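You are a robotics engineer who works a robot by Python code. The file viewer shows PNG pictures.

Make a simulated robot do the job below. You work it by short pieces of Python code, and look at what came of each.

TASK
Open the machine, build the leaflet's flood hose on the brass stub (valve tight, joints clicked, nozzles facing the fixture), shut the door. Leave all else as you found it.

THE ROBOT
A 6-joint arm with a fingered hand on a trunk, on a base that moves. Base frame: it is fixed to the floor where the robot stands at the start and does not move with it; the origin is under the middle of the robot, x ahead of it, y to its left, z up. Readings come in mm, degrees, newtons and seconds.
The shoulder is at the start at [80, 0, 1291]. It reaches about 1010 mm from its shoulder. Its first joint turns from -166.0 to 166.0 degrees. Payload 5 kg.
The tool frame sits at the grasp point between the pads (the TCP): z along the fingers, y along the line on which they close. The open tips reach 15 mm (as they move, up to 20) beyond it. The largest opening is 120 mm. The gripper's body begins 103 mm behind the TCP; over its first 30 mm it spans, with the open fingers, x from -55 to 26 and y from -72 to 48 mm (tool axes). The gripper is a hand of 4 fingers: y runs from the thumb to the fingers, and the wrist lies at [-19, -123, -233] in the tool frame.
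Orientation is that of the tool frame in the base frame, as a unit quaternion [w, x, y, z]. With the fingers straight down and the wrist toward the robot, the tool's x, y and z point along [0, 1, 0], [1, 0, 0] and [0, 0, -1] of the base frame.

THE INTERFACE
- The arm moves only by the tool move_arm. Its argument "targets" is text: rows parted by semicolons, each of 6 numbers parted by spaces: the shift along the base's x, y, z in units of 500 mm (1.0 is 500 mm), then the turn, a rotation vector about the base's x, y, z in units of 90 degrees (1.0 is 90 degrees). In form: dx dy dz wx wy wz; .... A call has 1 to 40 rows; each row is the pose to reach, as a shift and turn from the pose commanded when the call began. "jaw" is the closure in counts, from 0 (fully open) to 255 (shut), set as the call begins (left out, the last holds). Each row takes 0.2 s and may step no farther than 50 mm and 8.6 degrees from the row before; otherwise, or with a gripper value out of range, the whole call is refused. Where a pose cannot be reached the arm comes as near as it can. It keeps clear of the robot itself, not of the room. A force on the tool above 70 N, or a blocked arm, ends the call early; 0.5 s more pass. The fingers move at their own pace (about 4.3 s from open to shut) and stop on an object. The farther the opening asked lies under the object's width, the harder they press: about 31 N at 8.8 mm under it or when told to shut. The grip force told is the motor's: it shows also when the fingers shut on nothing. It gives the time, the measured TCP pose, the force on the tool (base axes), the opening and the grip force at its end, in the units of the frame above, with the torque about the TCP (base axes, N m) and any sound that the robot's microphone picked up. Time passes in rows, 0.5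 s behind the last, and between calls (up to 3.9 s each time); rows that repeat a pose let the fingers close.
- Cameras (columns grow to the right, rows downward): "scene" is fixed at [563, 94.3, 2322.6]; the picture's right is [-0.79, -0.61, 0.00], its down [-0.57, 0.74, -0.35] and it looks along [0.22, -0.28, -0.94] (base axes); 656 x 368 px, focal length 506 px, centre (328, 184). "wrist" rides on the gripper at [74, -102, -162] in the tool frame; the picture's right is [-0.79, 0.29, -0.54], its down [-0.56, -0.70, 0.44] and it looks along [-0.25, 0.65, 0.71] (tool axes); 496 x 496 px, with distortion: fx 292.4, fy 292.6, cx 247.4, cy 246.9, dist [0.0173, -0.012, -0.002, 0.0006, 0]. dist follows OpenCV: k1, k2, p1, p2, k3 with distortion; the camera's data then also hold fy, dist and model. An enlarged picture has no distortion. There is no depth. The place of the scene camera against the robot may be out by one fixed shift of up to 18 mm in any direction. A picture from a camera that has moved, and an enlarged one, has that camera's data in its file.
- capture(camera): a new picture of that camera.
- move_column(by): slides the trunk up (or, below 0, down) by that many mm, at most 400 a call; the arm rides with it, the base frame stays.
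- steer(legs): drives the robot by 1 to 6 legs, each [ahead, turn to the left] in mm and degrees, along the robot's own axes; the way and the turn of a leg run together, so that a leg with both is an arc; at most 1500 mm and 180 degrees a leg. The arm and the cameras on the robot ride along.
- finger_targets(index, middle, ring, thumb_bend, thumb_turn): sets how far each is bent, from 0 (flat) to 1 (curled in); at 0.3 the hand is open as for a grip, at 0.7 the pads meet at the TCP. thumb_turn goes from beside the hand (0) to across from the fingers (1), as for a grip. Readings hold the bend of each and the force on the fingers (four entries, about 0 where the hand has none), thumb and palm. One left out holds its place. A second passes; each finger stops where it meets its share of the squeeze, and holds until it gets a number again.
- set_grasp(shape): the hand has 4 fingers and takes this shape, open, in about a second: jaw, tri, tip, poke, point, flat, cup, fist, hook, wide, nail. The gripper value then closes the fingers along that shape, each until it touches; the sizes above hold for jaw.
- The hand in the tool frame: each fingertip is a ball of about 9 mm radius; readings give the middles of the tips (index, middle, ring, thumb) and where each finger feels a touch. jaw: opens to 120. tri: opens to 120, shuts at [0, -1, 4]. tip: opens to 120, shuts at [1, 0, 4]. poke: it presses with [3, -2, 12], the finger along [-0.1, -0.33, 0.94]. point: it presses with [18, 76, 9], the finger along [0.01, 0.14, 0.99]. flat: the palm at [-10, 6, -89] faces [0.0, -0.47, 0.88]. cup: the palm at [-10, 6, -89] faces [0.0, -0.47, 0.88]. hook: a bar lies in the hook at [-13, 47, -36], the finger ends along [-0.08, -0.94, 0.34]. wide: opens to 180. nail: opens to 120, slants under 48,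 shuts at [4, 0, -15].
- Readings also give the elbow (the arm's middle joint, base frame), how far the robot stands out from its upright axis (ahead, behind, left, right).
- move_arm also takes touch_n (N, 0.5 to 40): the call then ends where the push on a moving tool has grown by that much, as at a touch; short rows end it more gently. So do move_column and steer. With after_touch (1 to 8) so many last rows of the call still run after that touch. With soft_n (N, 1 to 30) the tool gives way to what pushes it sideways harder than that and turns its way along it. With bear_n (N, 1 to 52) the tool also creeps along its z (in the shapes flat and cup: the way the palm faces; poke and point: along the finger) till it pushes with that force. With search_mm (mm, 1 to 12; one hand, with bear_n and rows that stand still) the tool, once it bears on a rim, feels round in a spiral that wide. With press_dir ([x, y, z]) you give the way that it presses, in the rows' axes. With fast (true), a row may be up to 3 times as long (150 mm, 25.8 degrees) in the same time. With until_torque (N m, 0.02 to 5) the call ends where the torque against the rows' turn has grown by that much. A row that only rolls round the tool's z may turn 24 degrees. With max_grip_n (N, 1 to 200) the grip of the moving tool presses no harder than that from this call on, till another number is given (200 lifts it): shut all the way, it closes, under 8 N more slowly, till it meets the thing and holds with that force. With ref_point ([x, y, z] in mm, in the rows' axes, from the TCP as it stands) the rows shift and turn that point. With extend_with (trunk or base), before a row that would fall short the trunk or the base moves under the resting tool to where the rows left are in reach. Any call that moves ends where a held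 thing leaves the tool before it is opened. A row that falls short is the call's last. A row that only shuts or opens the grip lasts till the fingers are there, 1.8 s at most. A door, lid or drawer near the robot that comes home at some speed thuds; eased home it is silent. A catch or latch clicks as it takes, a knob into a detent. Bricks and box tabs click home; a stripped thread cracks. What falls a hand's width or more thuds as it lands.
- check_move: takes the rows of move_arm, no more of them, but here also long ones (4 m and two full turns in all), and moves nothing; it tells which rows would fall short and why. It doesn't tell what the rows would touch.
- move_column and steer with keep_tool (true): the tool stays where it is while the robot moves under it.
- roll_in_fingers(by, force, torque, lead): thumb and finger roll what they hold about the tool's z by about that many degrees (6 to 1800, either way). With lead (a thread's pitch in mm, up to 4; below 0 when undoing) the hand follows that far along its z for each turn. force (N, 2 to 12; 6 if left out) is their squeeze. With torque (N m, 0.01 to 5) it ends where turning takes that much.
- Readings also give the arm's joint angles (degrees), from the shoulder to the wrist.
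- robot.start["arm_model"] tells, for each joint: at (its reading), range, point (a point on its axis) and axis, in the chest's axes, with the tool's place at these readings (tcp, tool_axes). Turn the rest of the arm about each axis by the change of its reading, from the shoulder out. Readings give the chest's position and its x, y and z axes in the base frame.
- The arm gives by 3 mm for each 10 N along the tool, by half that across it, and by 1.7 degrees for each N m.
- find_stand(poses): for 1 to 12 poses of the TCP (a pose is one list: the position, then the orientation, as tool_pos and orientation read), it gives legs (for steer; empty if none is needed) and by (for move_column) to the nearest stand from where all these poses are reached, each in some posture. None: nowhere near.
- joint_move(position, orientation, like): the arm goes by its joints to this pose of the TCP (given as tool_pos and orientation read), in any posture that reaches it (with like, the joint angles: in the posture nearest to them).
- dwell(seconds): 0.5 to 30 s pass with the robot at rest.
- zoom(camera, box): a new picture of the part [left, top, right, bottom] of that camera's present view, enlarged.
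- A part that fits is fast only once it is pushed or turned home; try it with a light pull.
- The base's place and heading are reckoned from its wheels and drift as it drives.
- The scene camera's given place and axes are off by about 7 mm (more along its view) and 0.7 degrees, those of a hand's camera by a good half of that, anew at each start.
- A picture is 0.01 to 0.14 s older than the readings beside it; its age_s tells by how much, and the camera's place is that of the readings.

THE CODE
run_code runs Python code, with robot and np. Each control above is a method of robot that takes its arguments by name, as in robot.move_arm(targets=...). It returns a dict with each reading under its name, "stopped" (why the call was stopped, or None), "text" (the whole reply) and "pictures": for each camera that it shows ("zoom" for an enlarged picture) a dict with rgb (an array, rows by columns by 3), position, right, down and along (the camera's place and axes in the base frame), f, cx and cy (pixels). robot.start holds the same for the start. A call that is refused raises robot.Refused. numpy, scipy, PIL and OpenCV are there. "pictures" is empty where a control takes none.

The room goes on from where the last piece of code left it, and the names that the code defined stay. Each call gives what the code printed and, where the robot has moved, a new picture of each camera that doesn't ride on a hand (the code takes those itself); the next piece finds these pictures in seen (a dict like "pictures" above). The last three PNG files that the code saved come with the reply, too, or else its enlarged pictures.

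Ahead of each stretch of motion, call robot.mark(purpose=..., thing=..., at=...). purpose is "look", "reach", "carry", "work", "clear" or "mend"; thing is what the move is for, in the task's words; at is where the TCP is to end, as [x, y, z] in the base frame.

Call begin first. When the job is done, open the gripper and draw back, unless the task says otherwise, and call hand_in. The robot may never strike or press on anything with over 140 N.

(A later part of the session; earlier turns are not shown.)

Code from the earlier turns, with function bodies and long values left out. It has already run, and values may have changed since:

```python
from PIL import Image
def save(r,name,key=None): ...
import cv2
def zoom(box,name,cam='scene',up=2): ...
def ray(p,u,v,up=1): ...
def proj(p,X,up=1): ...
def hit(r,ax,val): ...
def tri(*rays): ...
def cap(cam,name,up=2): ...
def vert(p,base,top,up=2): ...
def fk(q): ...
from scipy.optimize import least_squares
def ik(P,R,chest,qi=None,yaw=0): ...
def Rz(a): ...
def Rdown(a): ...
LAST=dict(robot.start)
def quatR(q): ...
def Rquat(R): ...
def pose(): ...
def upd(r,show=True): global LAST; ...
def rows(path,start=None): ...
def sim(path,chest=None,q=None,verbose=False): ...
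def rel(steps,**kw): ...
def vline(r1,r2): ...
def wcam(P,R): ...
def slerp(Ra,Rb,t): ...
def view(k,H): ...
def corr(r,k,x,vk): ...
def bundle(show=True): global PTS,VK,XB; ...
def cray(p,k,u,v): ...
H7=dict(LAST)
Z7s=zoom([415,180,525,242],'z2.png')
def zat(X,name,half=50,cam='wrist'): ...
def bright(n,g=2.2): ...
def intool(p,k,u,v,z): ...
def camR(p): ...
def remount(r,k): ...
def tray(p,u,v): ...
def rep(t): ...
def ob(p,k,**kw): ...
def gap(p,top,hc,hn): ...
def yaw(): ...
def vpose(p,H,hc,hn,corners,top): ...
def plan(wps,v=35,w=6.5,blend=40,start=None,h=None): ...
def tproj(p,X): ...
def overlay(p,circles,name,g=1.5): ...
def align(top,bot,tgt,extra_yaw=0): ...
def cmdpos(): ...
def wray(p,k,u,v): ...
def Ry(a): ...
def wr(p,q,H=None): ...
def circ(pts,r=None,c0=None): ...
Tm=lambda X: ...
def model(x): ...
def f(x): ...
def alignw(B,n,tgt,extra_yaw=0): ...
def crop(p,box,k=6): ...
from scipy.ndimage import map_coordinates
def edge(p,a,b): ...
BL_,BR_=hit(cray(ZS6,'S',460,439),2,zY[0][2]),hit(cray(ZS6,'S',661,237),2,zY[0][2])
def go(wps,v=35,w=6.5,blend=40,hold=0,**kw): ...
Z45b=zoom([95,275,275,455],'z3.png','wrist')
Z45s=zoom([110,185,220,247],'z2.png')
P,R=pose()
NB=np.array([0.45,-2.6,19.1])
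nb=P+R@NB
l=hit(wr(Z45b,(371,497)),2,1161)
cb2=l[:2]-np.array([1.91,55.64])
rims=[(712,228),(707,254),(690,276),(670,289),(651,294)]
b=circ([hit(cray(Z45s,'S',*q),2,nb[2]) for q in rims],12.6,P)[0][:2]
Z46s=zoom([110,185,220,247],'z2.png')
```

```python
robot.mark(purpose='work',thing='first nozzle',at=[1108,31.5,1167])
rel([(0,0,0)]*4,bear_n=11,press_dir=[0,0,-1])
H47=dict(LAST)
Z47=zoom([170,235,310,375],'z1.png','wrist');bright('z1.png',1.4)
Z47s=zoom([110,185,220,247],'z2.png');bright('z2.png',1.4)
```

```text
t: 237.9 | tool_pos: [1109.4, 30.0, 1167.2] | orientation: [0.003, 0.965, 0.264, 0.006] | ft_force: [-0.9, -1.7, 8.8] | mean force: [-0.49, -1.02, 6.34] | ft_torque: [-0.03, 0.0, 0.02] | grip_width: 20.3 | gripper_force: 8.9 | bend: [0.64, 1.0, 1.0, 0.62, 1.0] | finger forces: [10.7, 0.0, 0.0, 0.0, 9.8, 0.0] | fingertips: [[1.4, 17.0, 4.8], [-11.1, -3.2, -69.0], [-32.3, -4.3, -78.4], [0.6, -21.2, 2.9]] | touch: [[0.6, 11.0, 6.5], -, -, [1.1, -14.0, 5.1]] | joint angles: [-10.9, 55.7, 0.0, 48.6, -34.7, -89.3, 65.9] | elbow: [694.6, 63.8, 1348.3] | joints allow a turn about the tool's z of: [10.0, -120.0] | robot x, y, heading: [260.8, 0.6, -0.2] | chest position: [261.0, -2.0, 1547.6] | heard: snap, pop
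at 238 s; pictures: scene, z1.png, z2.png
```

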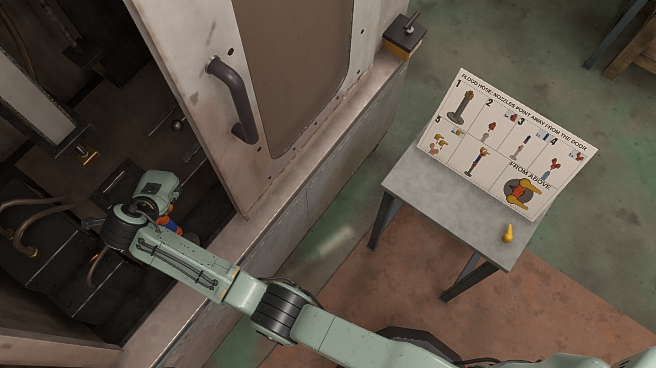

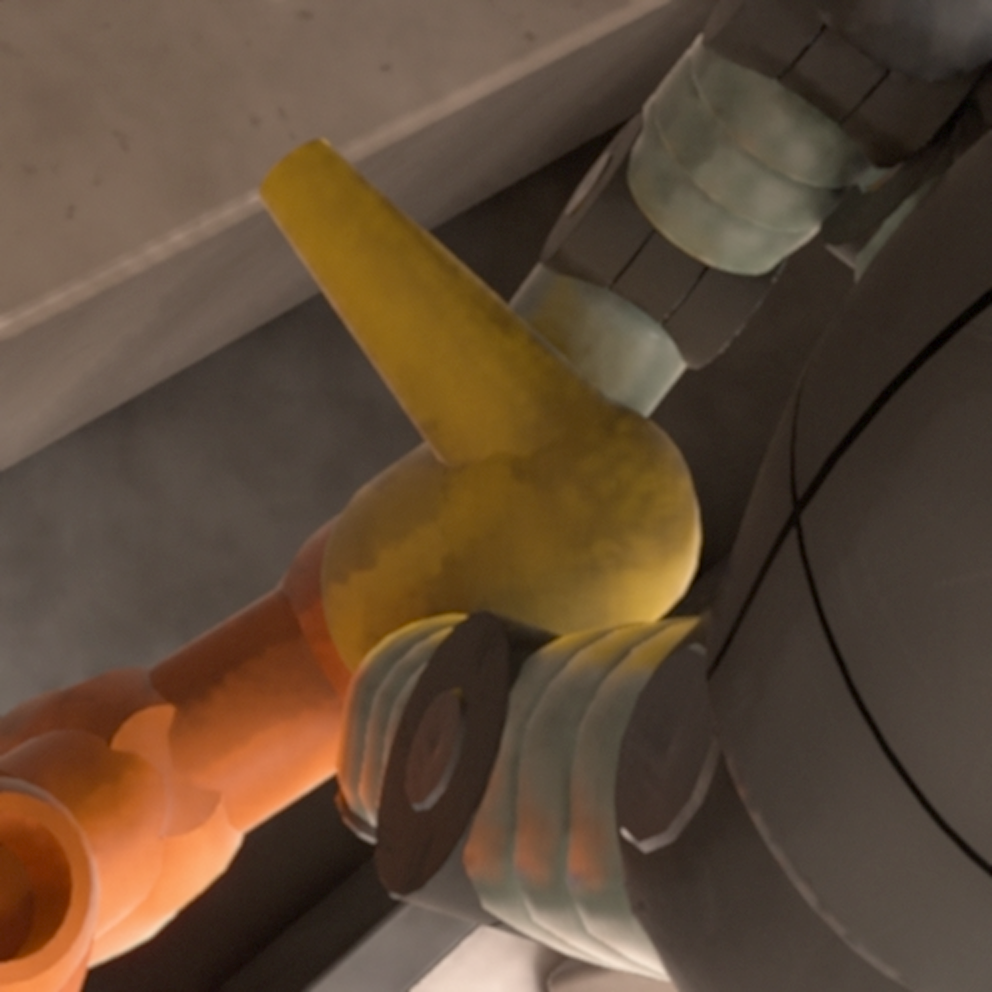

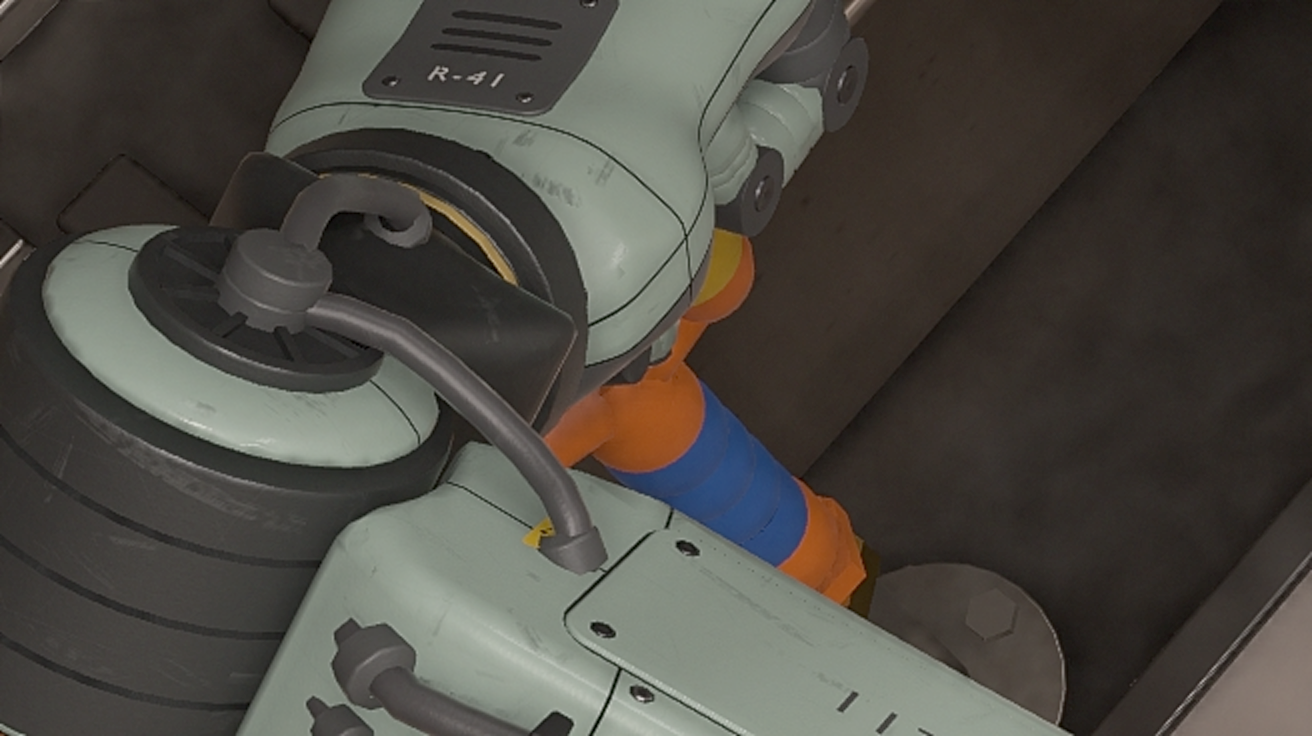

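```python
def shift(pa,pb,box):
    def g(p):
        im=np.asarray(p['rgb']).astype(np.float32);s=(im[...,0]-im[...,2])/(im.sum(2)+10);return cv2.GaussianBlur(s,(0,0),1.0)
    A,B=g(pa),g(pb);ys,xs=np.mgrid[box[1]//2:box[3]//2,box[0]//2:box[2]//2]
    s=least_squares(lambda x:(map_coordinates(B,[ys+x[1],xs+x[0]],order=1)-A[ys,xs]).ravel(),[0.1,0.1],diff_step=1e-2,x_scale=1,jac='3-point')
    d=s.x*2;c=np.array([(box[0]+box[2])/2,(box[1]+box[3])/2]);return d,c
for nm,box,z in (('Y rim',(640,405,720,480),1105),('hose rim',(775,495,825,555),1025),('hose side',(720,400,790,470),1060),('barrel',(725,255,765,325),1140)):
    d,c_=shift(Z46s,Z47s,box);print(nm,d,hit(cray(Z46s,'S',*(c_+d)),2,z)-hit(cray(Z46s,'S',*c_),2,z))
print(edge(Z47s,(780,520),(820,545)),edge(Z46s,(780,520),(820,545)))
Z47b=zoom([95,275,275,455],'z3.png','wrist');bright('z3.png',1.4)
bx=(600,200,880,640);Image.fromarray(np.hstack([crop(Z46s,bx,4),crop(Z47s,bx,4)])).save('z1.png');bright('z1.png',1.5)
print(cmdpos())
```

```text
Y rim [ 0.1  -2.56] [ 0.38 -0.42  0.  ]
hose rim [-0.51 -0.14] [0.11 0.05 0.  ]
hose side [-0.23 -0.7 ] [ 0.15 -0.09  0.  ]
barrel [ 1.43 -3.25] [ 0.26 -0.69  0.  ]
27.019909758619374 27.611011333309637
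[1108.61   30.41 1160.21]
at 238 s; pictures: scene, z3.png, z1.png
```

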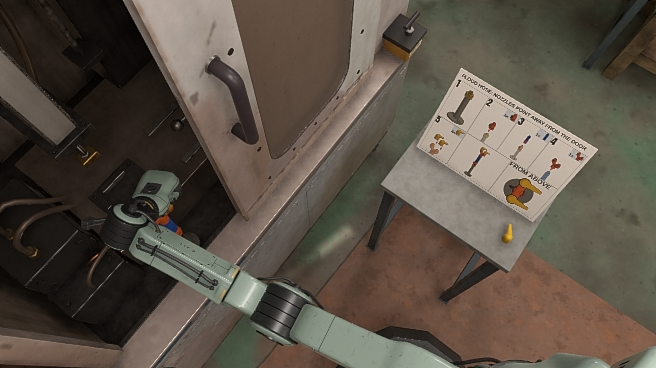

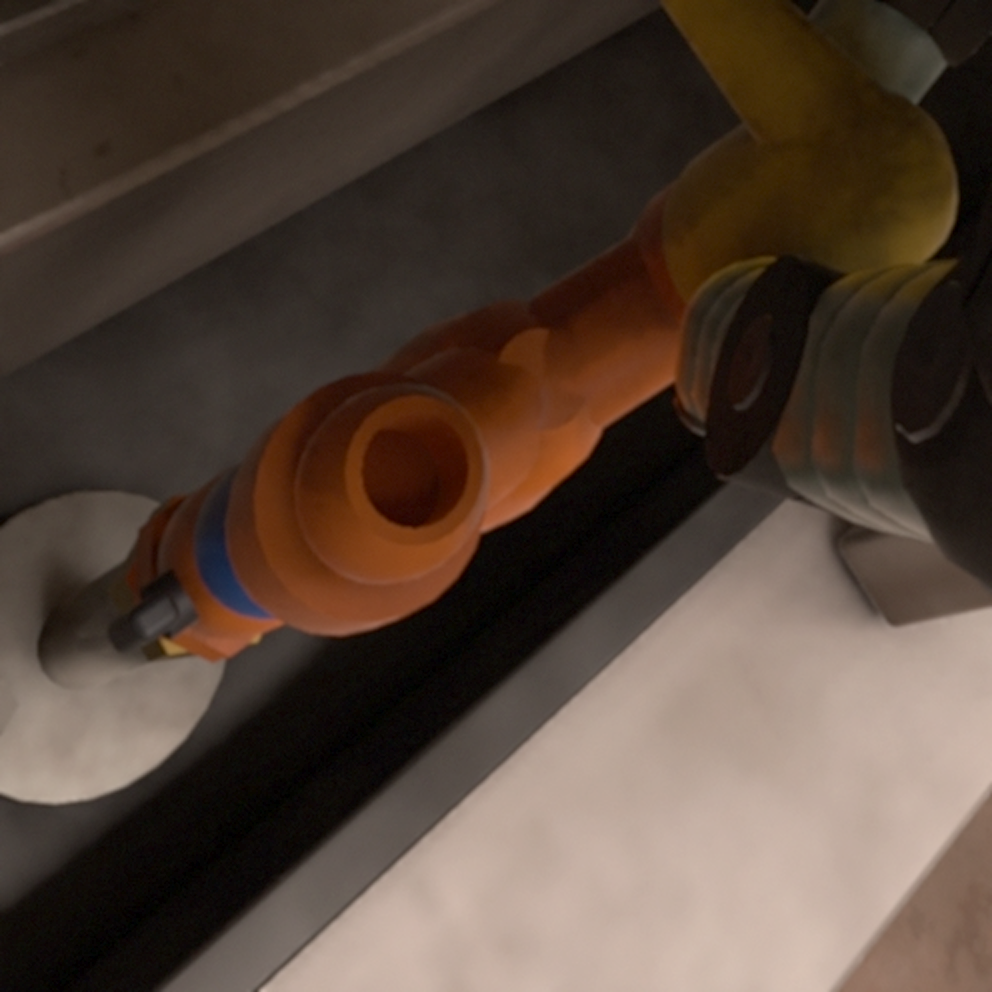

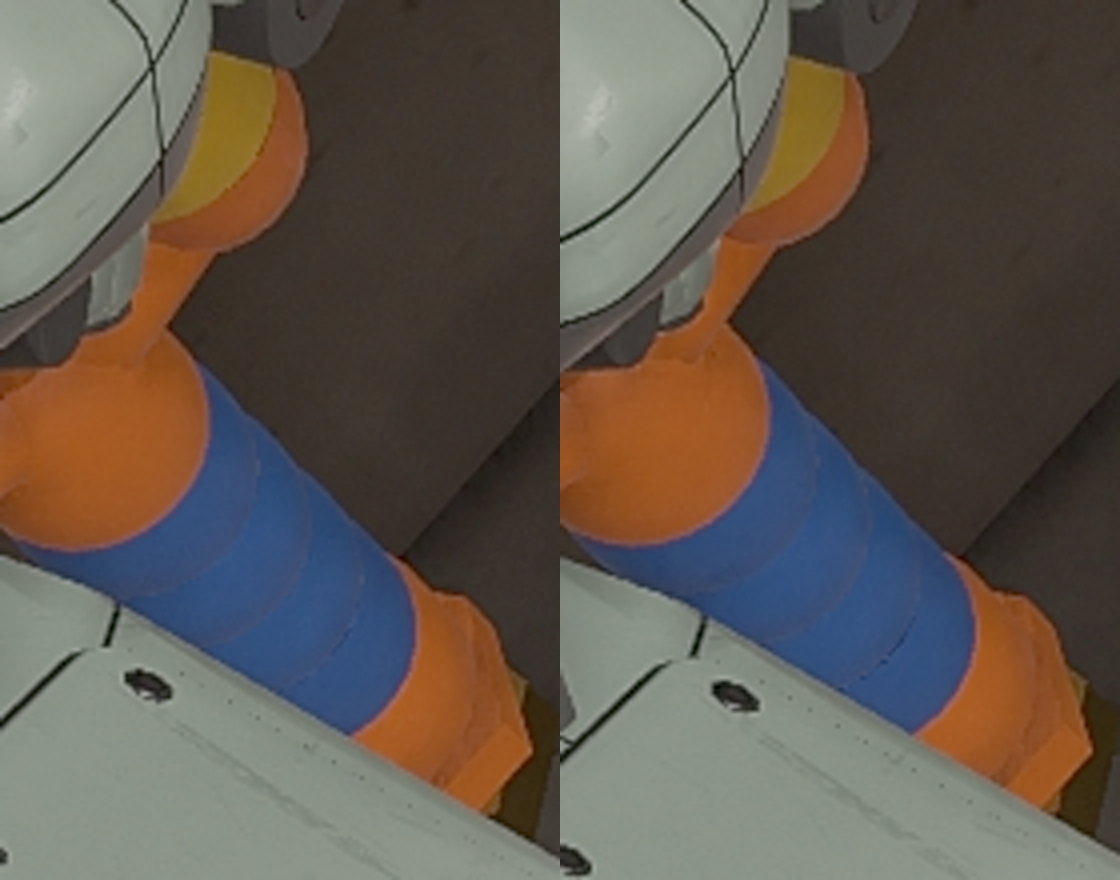

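```python
robot.mark(purpose='mend',thing='hose joint on the valve',at=[1108.5,31.5,1167])
rel([(-0.1,0.8,-0.8),(-0.2,1.4,-2.0),(-0.2,1.8,-3.2)])
H48=dict(LAST)
Z48=zoom([170,235,310,375],'z1.png','wrist');bright('z1.png',1.4)
Z48s=zoom([110,185,220,247],'z2.png');bright('z2.png',1.4)
def lean(p):
    for nm,box,z in (('Y rim',(640,405,720,480),1105),('hose rim',(775,495,825,555),1025),('barrel',(725,285,765,325),1140)):
        d,c_=shift(Z46s,p,box);print(nm,d,hit(cray(Z46s,'S',*(c_+d)),2,z)-hit(cray(Z46s,'S',*c_),2,z))
lean(Z48s)
```

```text
t: 238.8 | tool_pos: [1108.1, 31.7, 1165.8] | orientation: [0.004, 0.965, 0.263, 0.009] | ft_force: [-0.9, -2.0, 13.7] | ft_torque: [0.01, 0.0, -0.01] | grip_width: 20.6 | gripper_force: 8.9 | bend: [0.63, 1.0, 1.0, 0.62, 1.0] | finger forces: [11.7, 0.1, 0.0, 0.0, 10.9, 0.0] | fingertips: [[0.1, 18.3, 5.1], [-11.1, -3.2, -69.0], [-32.3, -4.3, -78.4], [-0.4, -20.9, 3.4]] | touch: [[-0.5, 12.2, 5.7], -, -, [-0.3, -13.5, 5.6]] | joint angles: [-11.0, 55.7, 0.0, 48.4, -34.8, -89.1, 66.2] | elbow: [693.3, 64.2, 1345.9] | joints allow a turn about the tool's z of: [10.0, -120.0] | robot x, y, heading: [260.8, 0.6, -0.2] | chest position: [259.9, -1.5, 1546.9] | heard: snap
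Y rim [-1.54  0.44] [0.19 0.27 0.  ]
hose rim [-1.57  0.77] [0.15 0.35 0.  ]
barrel [-0.7 -0. ] [0.11 0.09 0.  ]
at 239 s; pictures: scene, z1.png, z2.png
```

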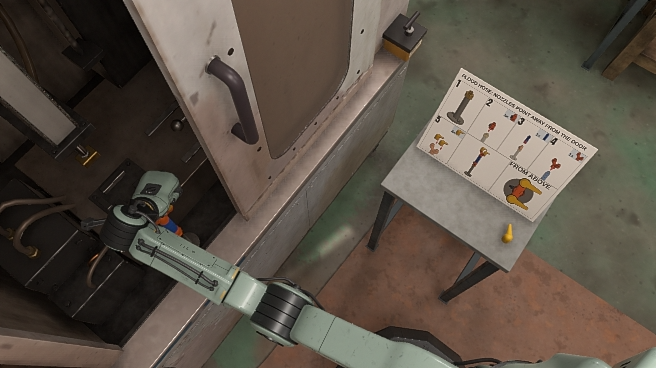

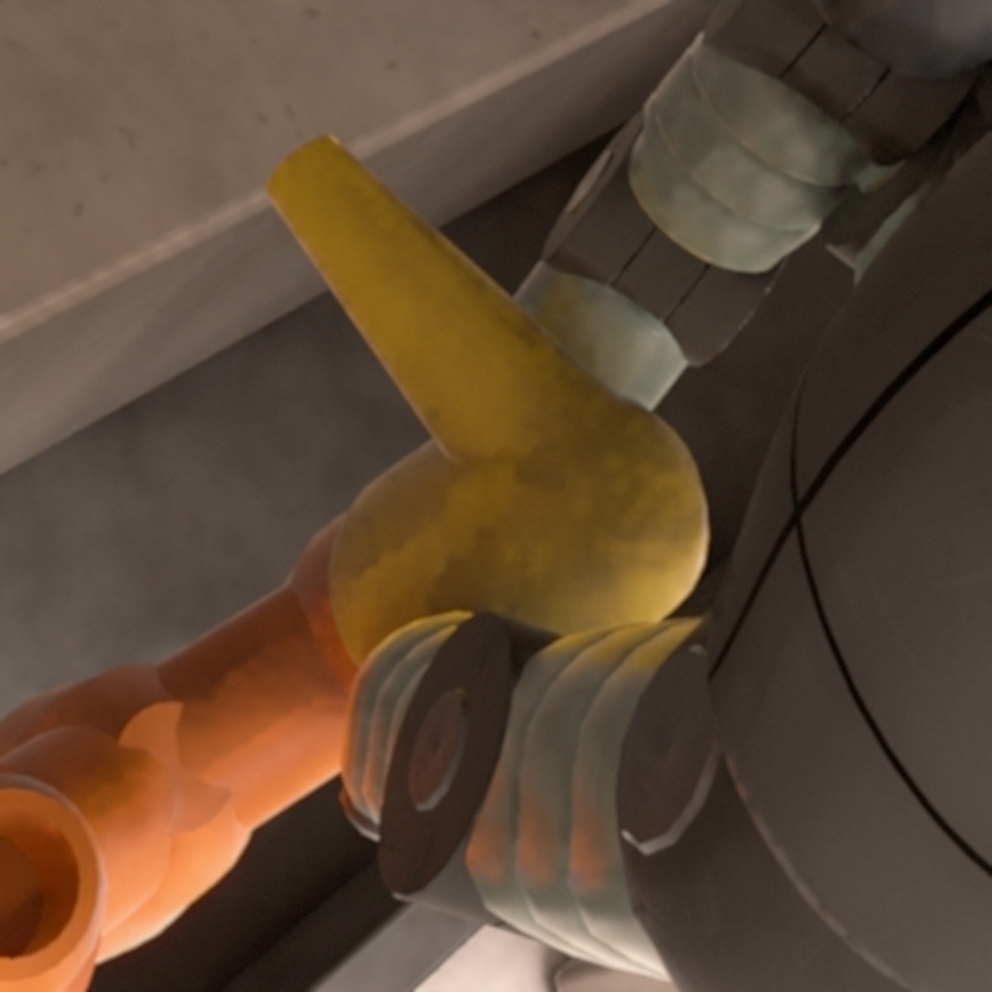

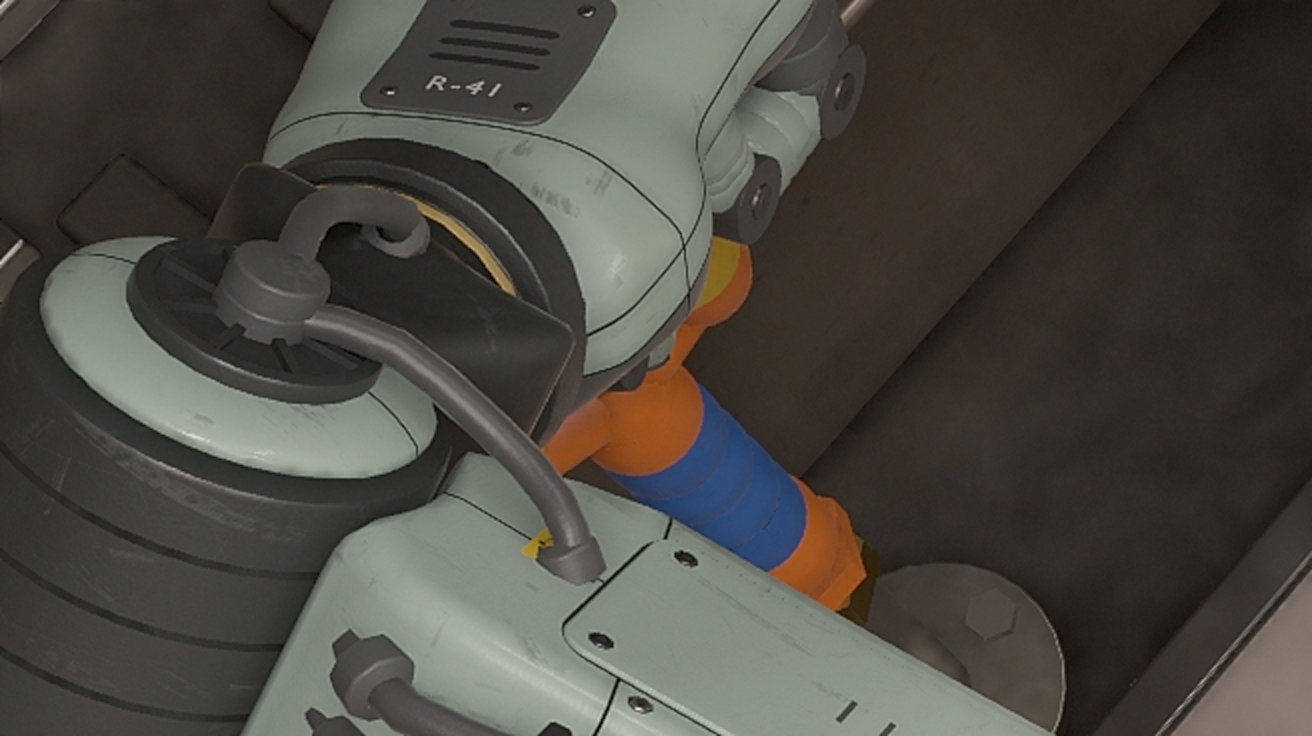

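```python
print(cmdpos())
robot.mark(purpose='clear',thing='first nozzle',at=[1108,31,1205])
rel([(0,-0.4,3),(0,-0.8,6),(0,-1.1,8.5)])
```

```text
[1108.87   32.26 1157.23]
t: 239.9 | tool_pos: [1110.3, 31.0, 1166.0] | orientation: [0.003, 0.964, 0.264, 0.005] | ft_force: [-0.7, -0.2, 4.3] | ft_torque: [-0.04, -0.04, -0.01] | grip_width: 20.2 | gripper_force: 9.0 | bend: [0.63, 1.0, 1.0, 0.62, 1.0] | finger forces: [9.3, 0.1, 0.1, 0.0, 8.6, 0.1] | fingertips: [[0.9, 17.5, 5.4], [-11.1, -3.2, -69.0], [-32.3, -4.3, -78.4], [1.7, -21.0, 2.7]] | touch: [[0.9, 11.1, 6.1], -, -, [1.0, -14.7, 4.3]] | joint angles: [-10.9, 55.9, 0.0, 48.5, -34.7, -89.5, 65.8] | elbow: [695.3, 61.8, 1349.2] | joints allow a turn about the tool's z of: [10.0, -120.0] | robot x, y, heading: [260.8, 0.6, -0.2] | chest position: [261.0, -2.0, 1548.0] | heard: pop
at 240 s; pictures: scene
```

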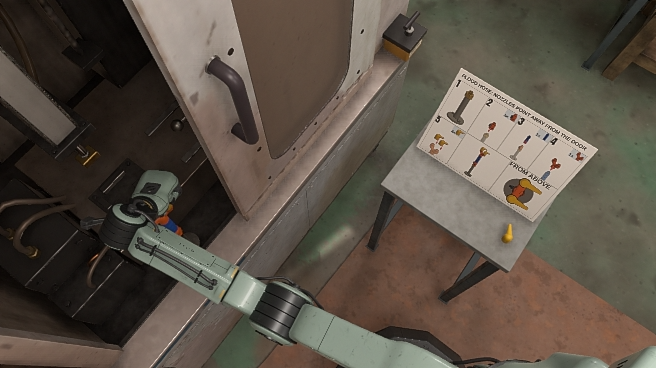

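```python
H49=dict(LAST)
Z49=zoom([170,235,310,375],'z1.png','wrist');bright('z1.png',1.4)
Z49s=zoom([110,185,220,247],'z2.png');bright('z2.png',1.4)
Z49b=zoom([95,275,275,455],'z3.png','wrist');bright('z3.png',1.4)
lean(Z49s)
```

```text
Y rim [-2.67 -2.3 ] [ 0.8  -0.02  0.  ]
hose rim [-1.8  0.5] [0.24 0.33 0.  ]
barrel [-1.41 -4.52] [ 0.92 -0.53  0.  ]
at 240 s; pictures: z1.png, z2.png, z3.png
```

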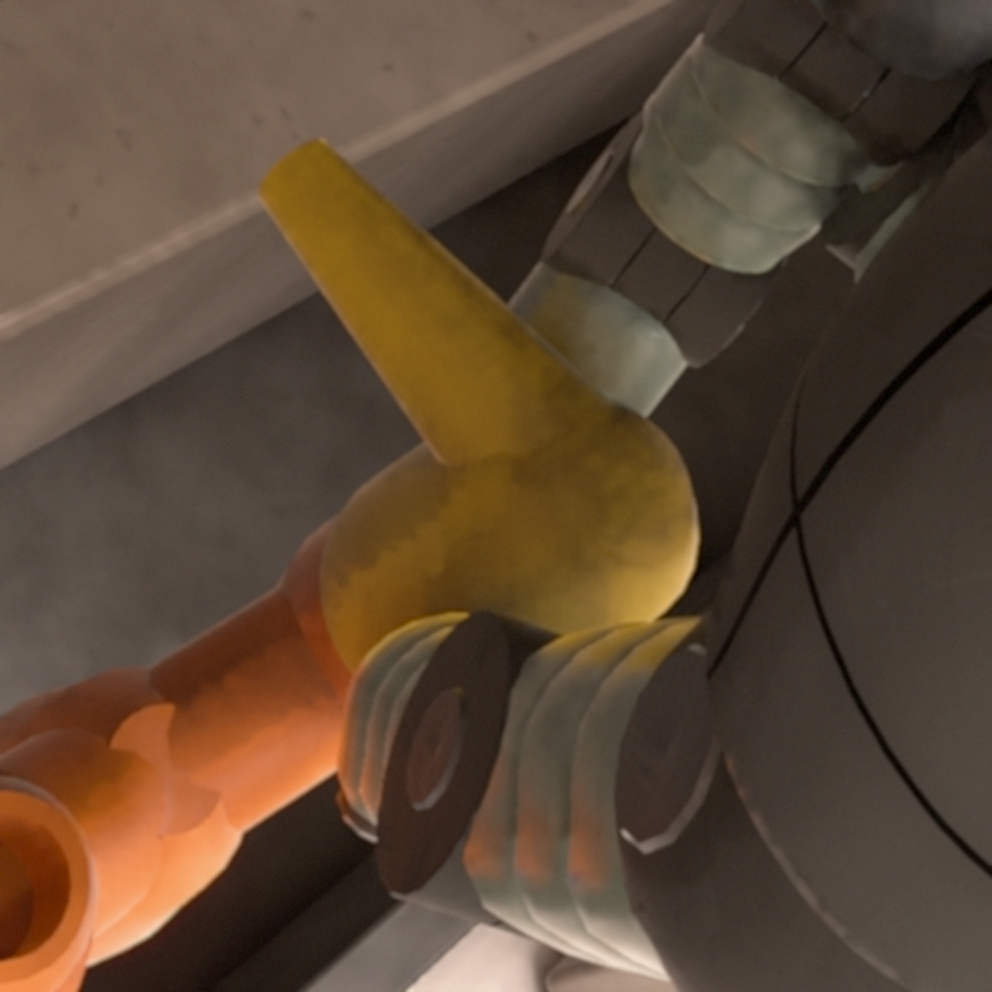

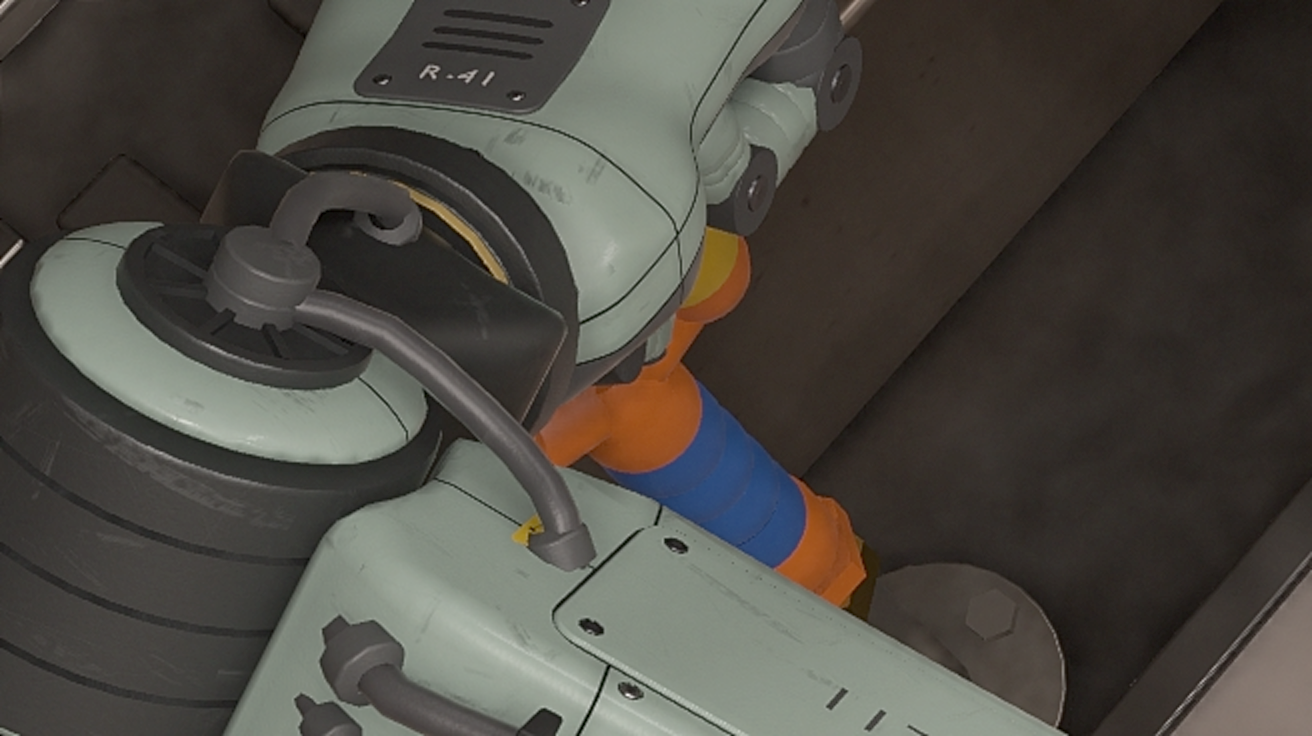

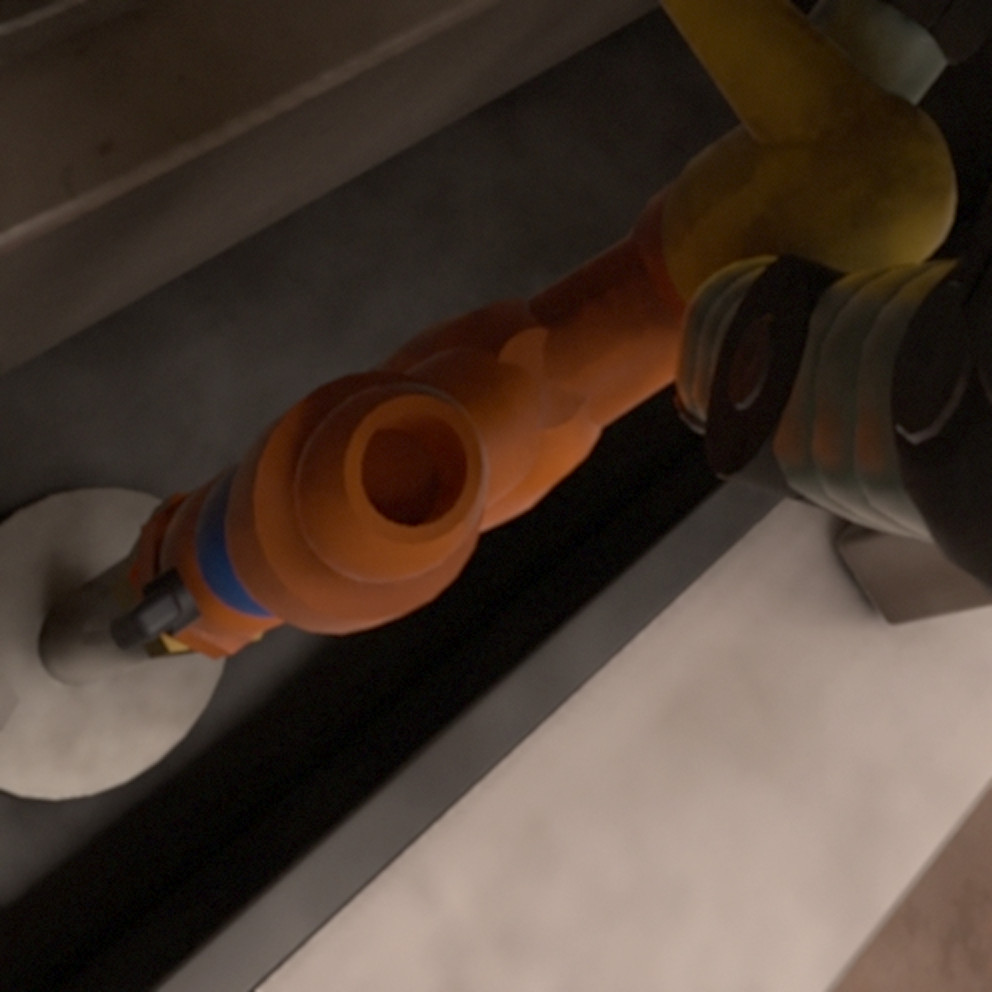

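```python
robot.mark(purpose='mend',thing='hose joint on the valve',at=[1108.5,31.5,1166])
rel([(-0.3,0.5,-3),(-0.5,0.9,-6),(-0.6,1.3,-8.5)])
H50=dict(LAST)
Z50s=zoom([110,185,220,247],'z2.png');bright('z2.png',1.4);lean(Z50s)
```

```text
t: 241.2 | tool_pos: [1108.0, 31.5, 1165.2] | orientation: [0.003, 0.965, 0.264, 0.008] | ft_force: [-0.1, -1.6, 13.0] | ft_torque: [0.01, -0.01, -0.02] | grip_width: 21.2 | gripper_force: 9.1 | bend: [0.63, 1.0, 1.0, 0.62, 1.0] | finger forces: [11.8, 0.0, 0.0, 0.0, 10.5, 0.1] | fingertips: [[0.7, 18.4, 5.0], [-11.1, -3.2, -69.0], [-32.3, -4.3, -78.4], [-0.1, -21.5, 2.8]] | touch: [[-0.1, 12.1, 4.9], -, -, [0.2, -13.9, 5.4]] | joint angles: [-11.1, 55.7, 0.0, 48.5, -34.8, -89.1, 66.3] | elbow: [694.8, 62.5, 1346.0] | joints allow a turn about the tool's z of: [10.0, -120.0] | robot x, y, heading: [260.8, 0.6, -0.2] | chest position: [260.4, -2.6, 1548.4] | heard: snap
Y rim [-1.2  1. ] [0.05 0.31 0.  ]
hose rim [-1.53  1.07] [0.1  0.39 0.  ]
barrel [0.3  0.79] [-0.17  0.09  0.  ]
at 241 s; pictures: scene, z2.png
```

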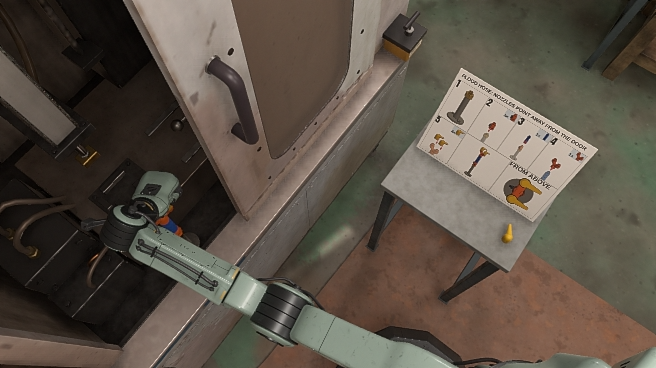

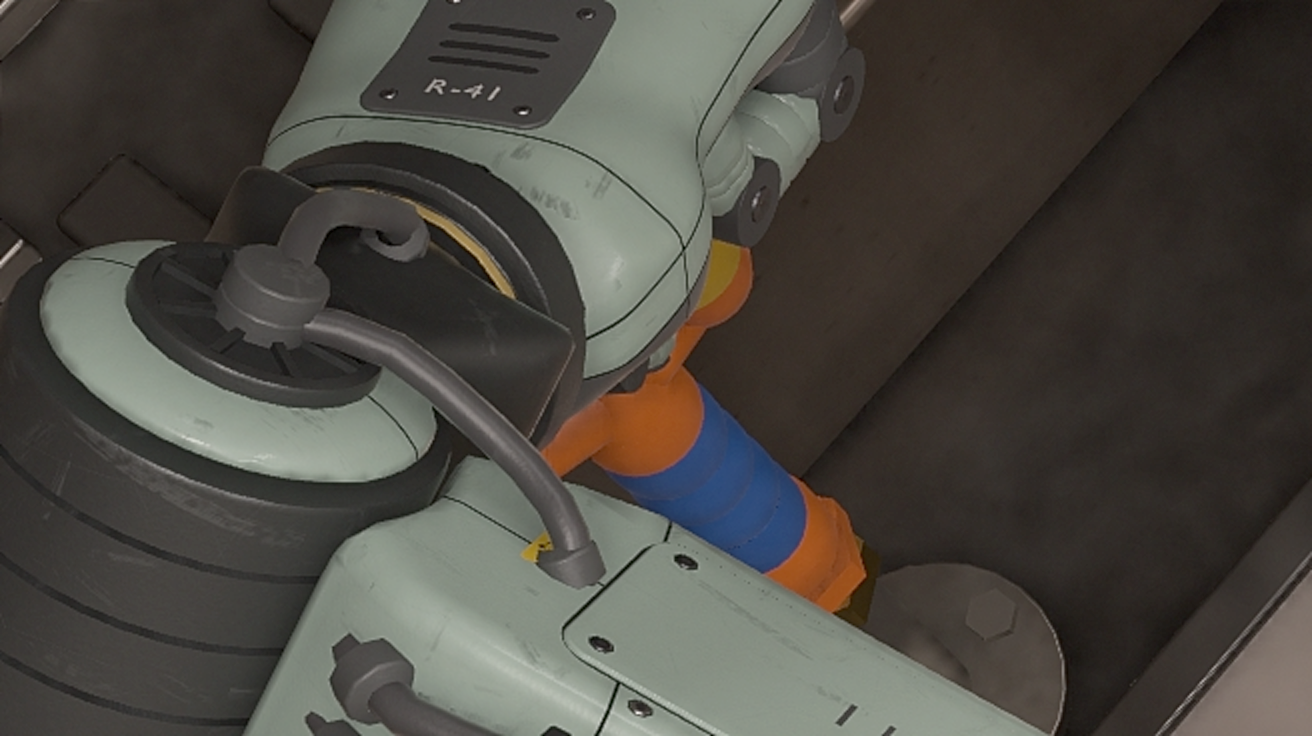

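```python
robot.mark(purpose='clear',thing='first nozzle',at=[1108,31,1210])
rel([(-0.3,0,3),(-0.6,-0.3,7),(-0.6,-0.5,10),(-0.6,-0.5,11)],jaw=165)
H51=dict(LAST)
Z51s=zoom([110,185,220,247],'z2.png');bright('z2.png',1.4);lean(Z51s)
Z51=zoom([170,235,310,375],'z1.png','wrist');bright('z1.png',1.4)
```

```text
t: 243.0 | tool_pos: [1106.9, 31.8, 1168.7] | orientation: [0.002, 0.965, 0.263, 0.003] | ft_force: [-1.3, 0.4, -1.2] | ft_torque: [-0.02, 0.01, -0.01] | grip_width: 41.6 | gripper_force: 0.0 | bend: [0.55, 0.93, 0.95, 0.56, 1.0] | finger forces: [0.1, 0.0, 0.0, 0.0, 0.0, 0.0] | fingertips: [[-0.2, 30.9, 5.1], [-11.0, -4.3, -56.0], [-33.7, -8.0, -66.4], [-0.6, -32.1, 3.9]] | joint angles: [-11.0, 55.4, 0.0, 49.8, -34.6, -90.3, 65.4] | elbow: [692.8, 65.7, 1347.5] | joints allow a turn about the tool's z of: [10.0, -120.0] | robot x, y, heading: [260.8, 0.6, -0.2] | chest position: [263.1, -3.4, 1547.6]
Y rim [-1.09  2.23] [-0.16  0.5   0.  ]
hose rim [-1.49  1.03] [0.1  0.38 0.  ]
barrel [0.24 0.94] [-0.18  0.12 -0.  ]
at 243 s; pictures: scene, z2.png, z1.png
```

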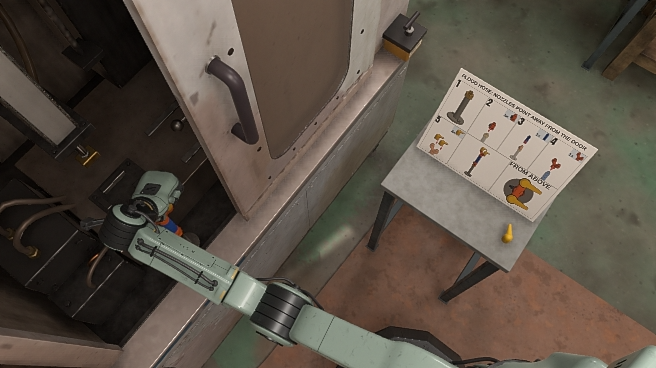

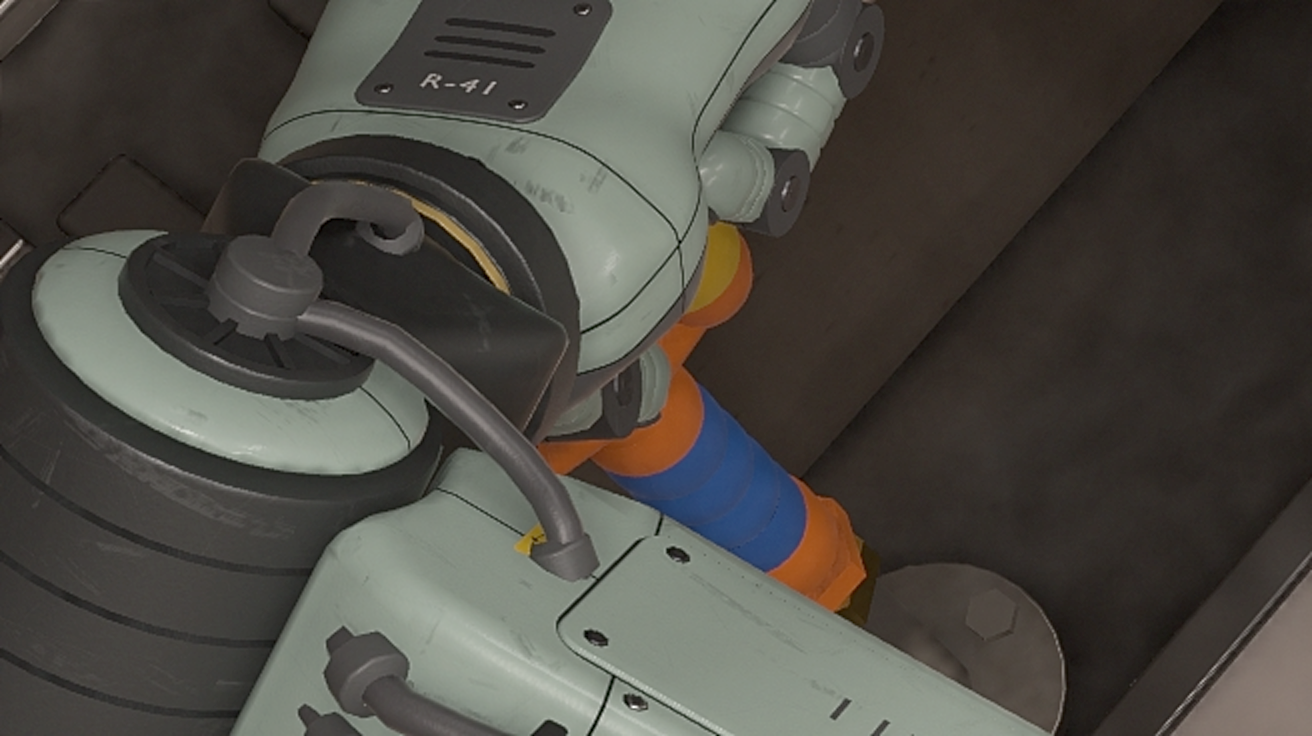

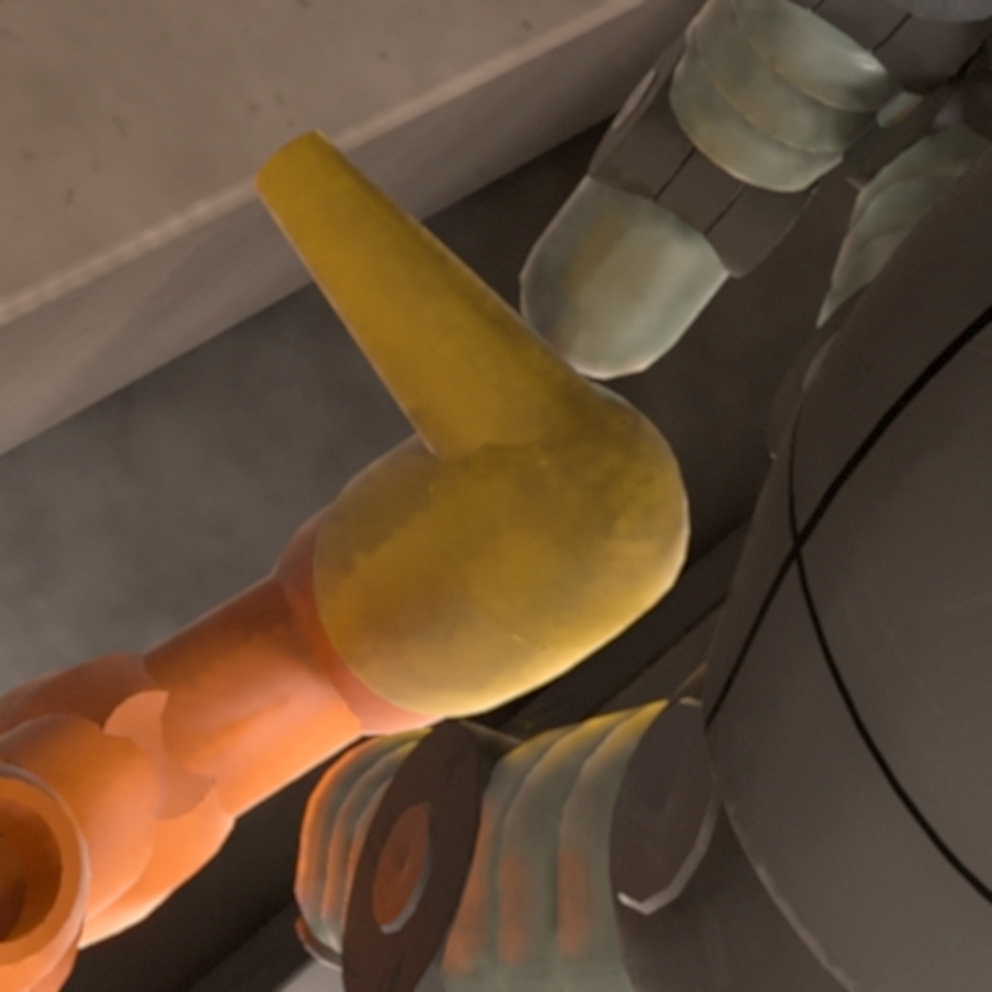

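```python
def sray_tool(p,H,q):
    o,d=cray(p,'S',*q);P,R=np.array(H['tool_pos']),quatR(H['orientation']);return R.T@(o-P),R.T@d
print('ring DIP',tri(sray_tool(Z7s,H7,(590,500)),sray_tool(Z51s,H51,(787,188))),'PIP',tri(sray_tool(Z7s,H7,(715,568)),sray_tool(Z51s,H51,(862,47))))
P,R=pose();RN2=Rdown(-129.5)
G=np.r_[372.7,-531.2,852+15]-RN2@np.array([0.8,-1.8,4]);print(G)
robot.mark(purpose='clear',thing='first nozzle',at=[1107,32,1218])
go([((P[0],P[1],1218),R)],v=22,blend=20)
H52=dict(LAST)
Z52=zoom([110,250,290,430],'z1.png','wrist');bright('z1.png',1.4)
robot.mark(purpose='reach',thing='second nozzle',at=[float(x) for x in G])
wps=[((1030,50,1220),Rdown(-46)),((945,55,1175),Rdown(-42)),((820,-70,1100),Rdown(-52)),((400,-495,960),Rz(5)@RN2),(G+[0,0,48],RN2,28),(G+[0,0,1],RN2,15)]
sim(plan(wps,v=42))
go(wps,v=42,jaw=155)
H53=dict(LAST)
Z53=zoom([170,235,310,375],'z2.png','wrist');bright('z2.png',1.4);ZS7=zoom([110,185,220,247],'z3.png');lean(ZS7)
```

```text
ring DIP (array([-46.42,  -5.59, -57.74]), [0.25, 0.25]) PIP (array([-49.25,  28.99, -44.33]), [0.51, 0.51])
[ 370.94 -532.08  871.  ]
t: 244.4 | tool_pos: [1106.8, 31.9, 1218.2] | orientation: [0.002, 0.965, 0.263, 0.003] | ft_force: [-0.1, -0.3, 1.3] | ft_torque: [0.02, 0.03, -0.01] | grip_width: 41.6 | gripper_force: 0.0 | bend: [0.55, 0.93, 0.95, 0.56, 1.0] | finger forces: [0.1, 0.1, 0.0, 0.0, 0.0, 0.0] | fingertips: [[-0.2, 30.9, 5.1], [-11.0, -4.3, -56.0], [-33.7, -8.0, -66.4], [-0.6, -32.1, 3.9]] | joint angles: [-11.0, 57.6, 0.0, 53.7, -34.8, -95.3, 62.0] | elbow: [697.0, 66.7, 1360.0] | joints allow a turn about the tool's z of: [20.0, -120.0] | robot x, y, heading: [260.8, 0.6, -0.2] | chest position: [263.2, -3.3, 1547.6]
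n 31 maxerr 0.0 qmin [ -14.  -10.    0.   59.  -35. -107.   40.] qmax [ 78.  55.   0. 129. -28. -68.  59.]
t: 250.9 | tool_pos: [371.8, -531.2, 871.4] | orientation: [0.001, 0.942, -0.337, 0.0] | ft_force: [-0.3, -0.8, -0.9] | ft_torque: [0.0, -0.01, 0.01] | grip_width: 44.7 | gripper_force: 0.0 | bend: [0.53, 0.93, 0.95, 0.55, 1.0] | finger forces: [0.0, 0.0, 0.1, 0.0, 0.0, 0.0] | fingertips: [[0.0, 32.9, 5.2], [-11.0, -4.3, -56.0], [-33.7, -8.0, -66.4], [0.8, -34.1, 4.1]] | joint angles: [77.6, 7.7, 0.0, 81.2, -30.8, -67.1, 58.3] | elbow: [364.9, -92.0, 1147.7] | joints allow a turn about the tool's z of: [90.0, -150.0] | robot x, y, heading: [260.8, 0.6, -0.2] | chest position: [262.8, -3.7, 1547.6]
Y rim [-1.29  1.2 ] [0.03 0.36 0.  ]
hose rim [-1.38  1.22] [0.05 0.4  0.  ]
barrel [0.03 1.03] [-0.16  0.16  0.  ]
at 251 s; pictures: scene, z1.png, z2.png, z3.png
```

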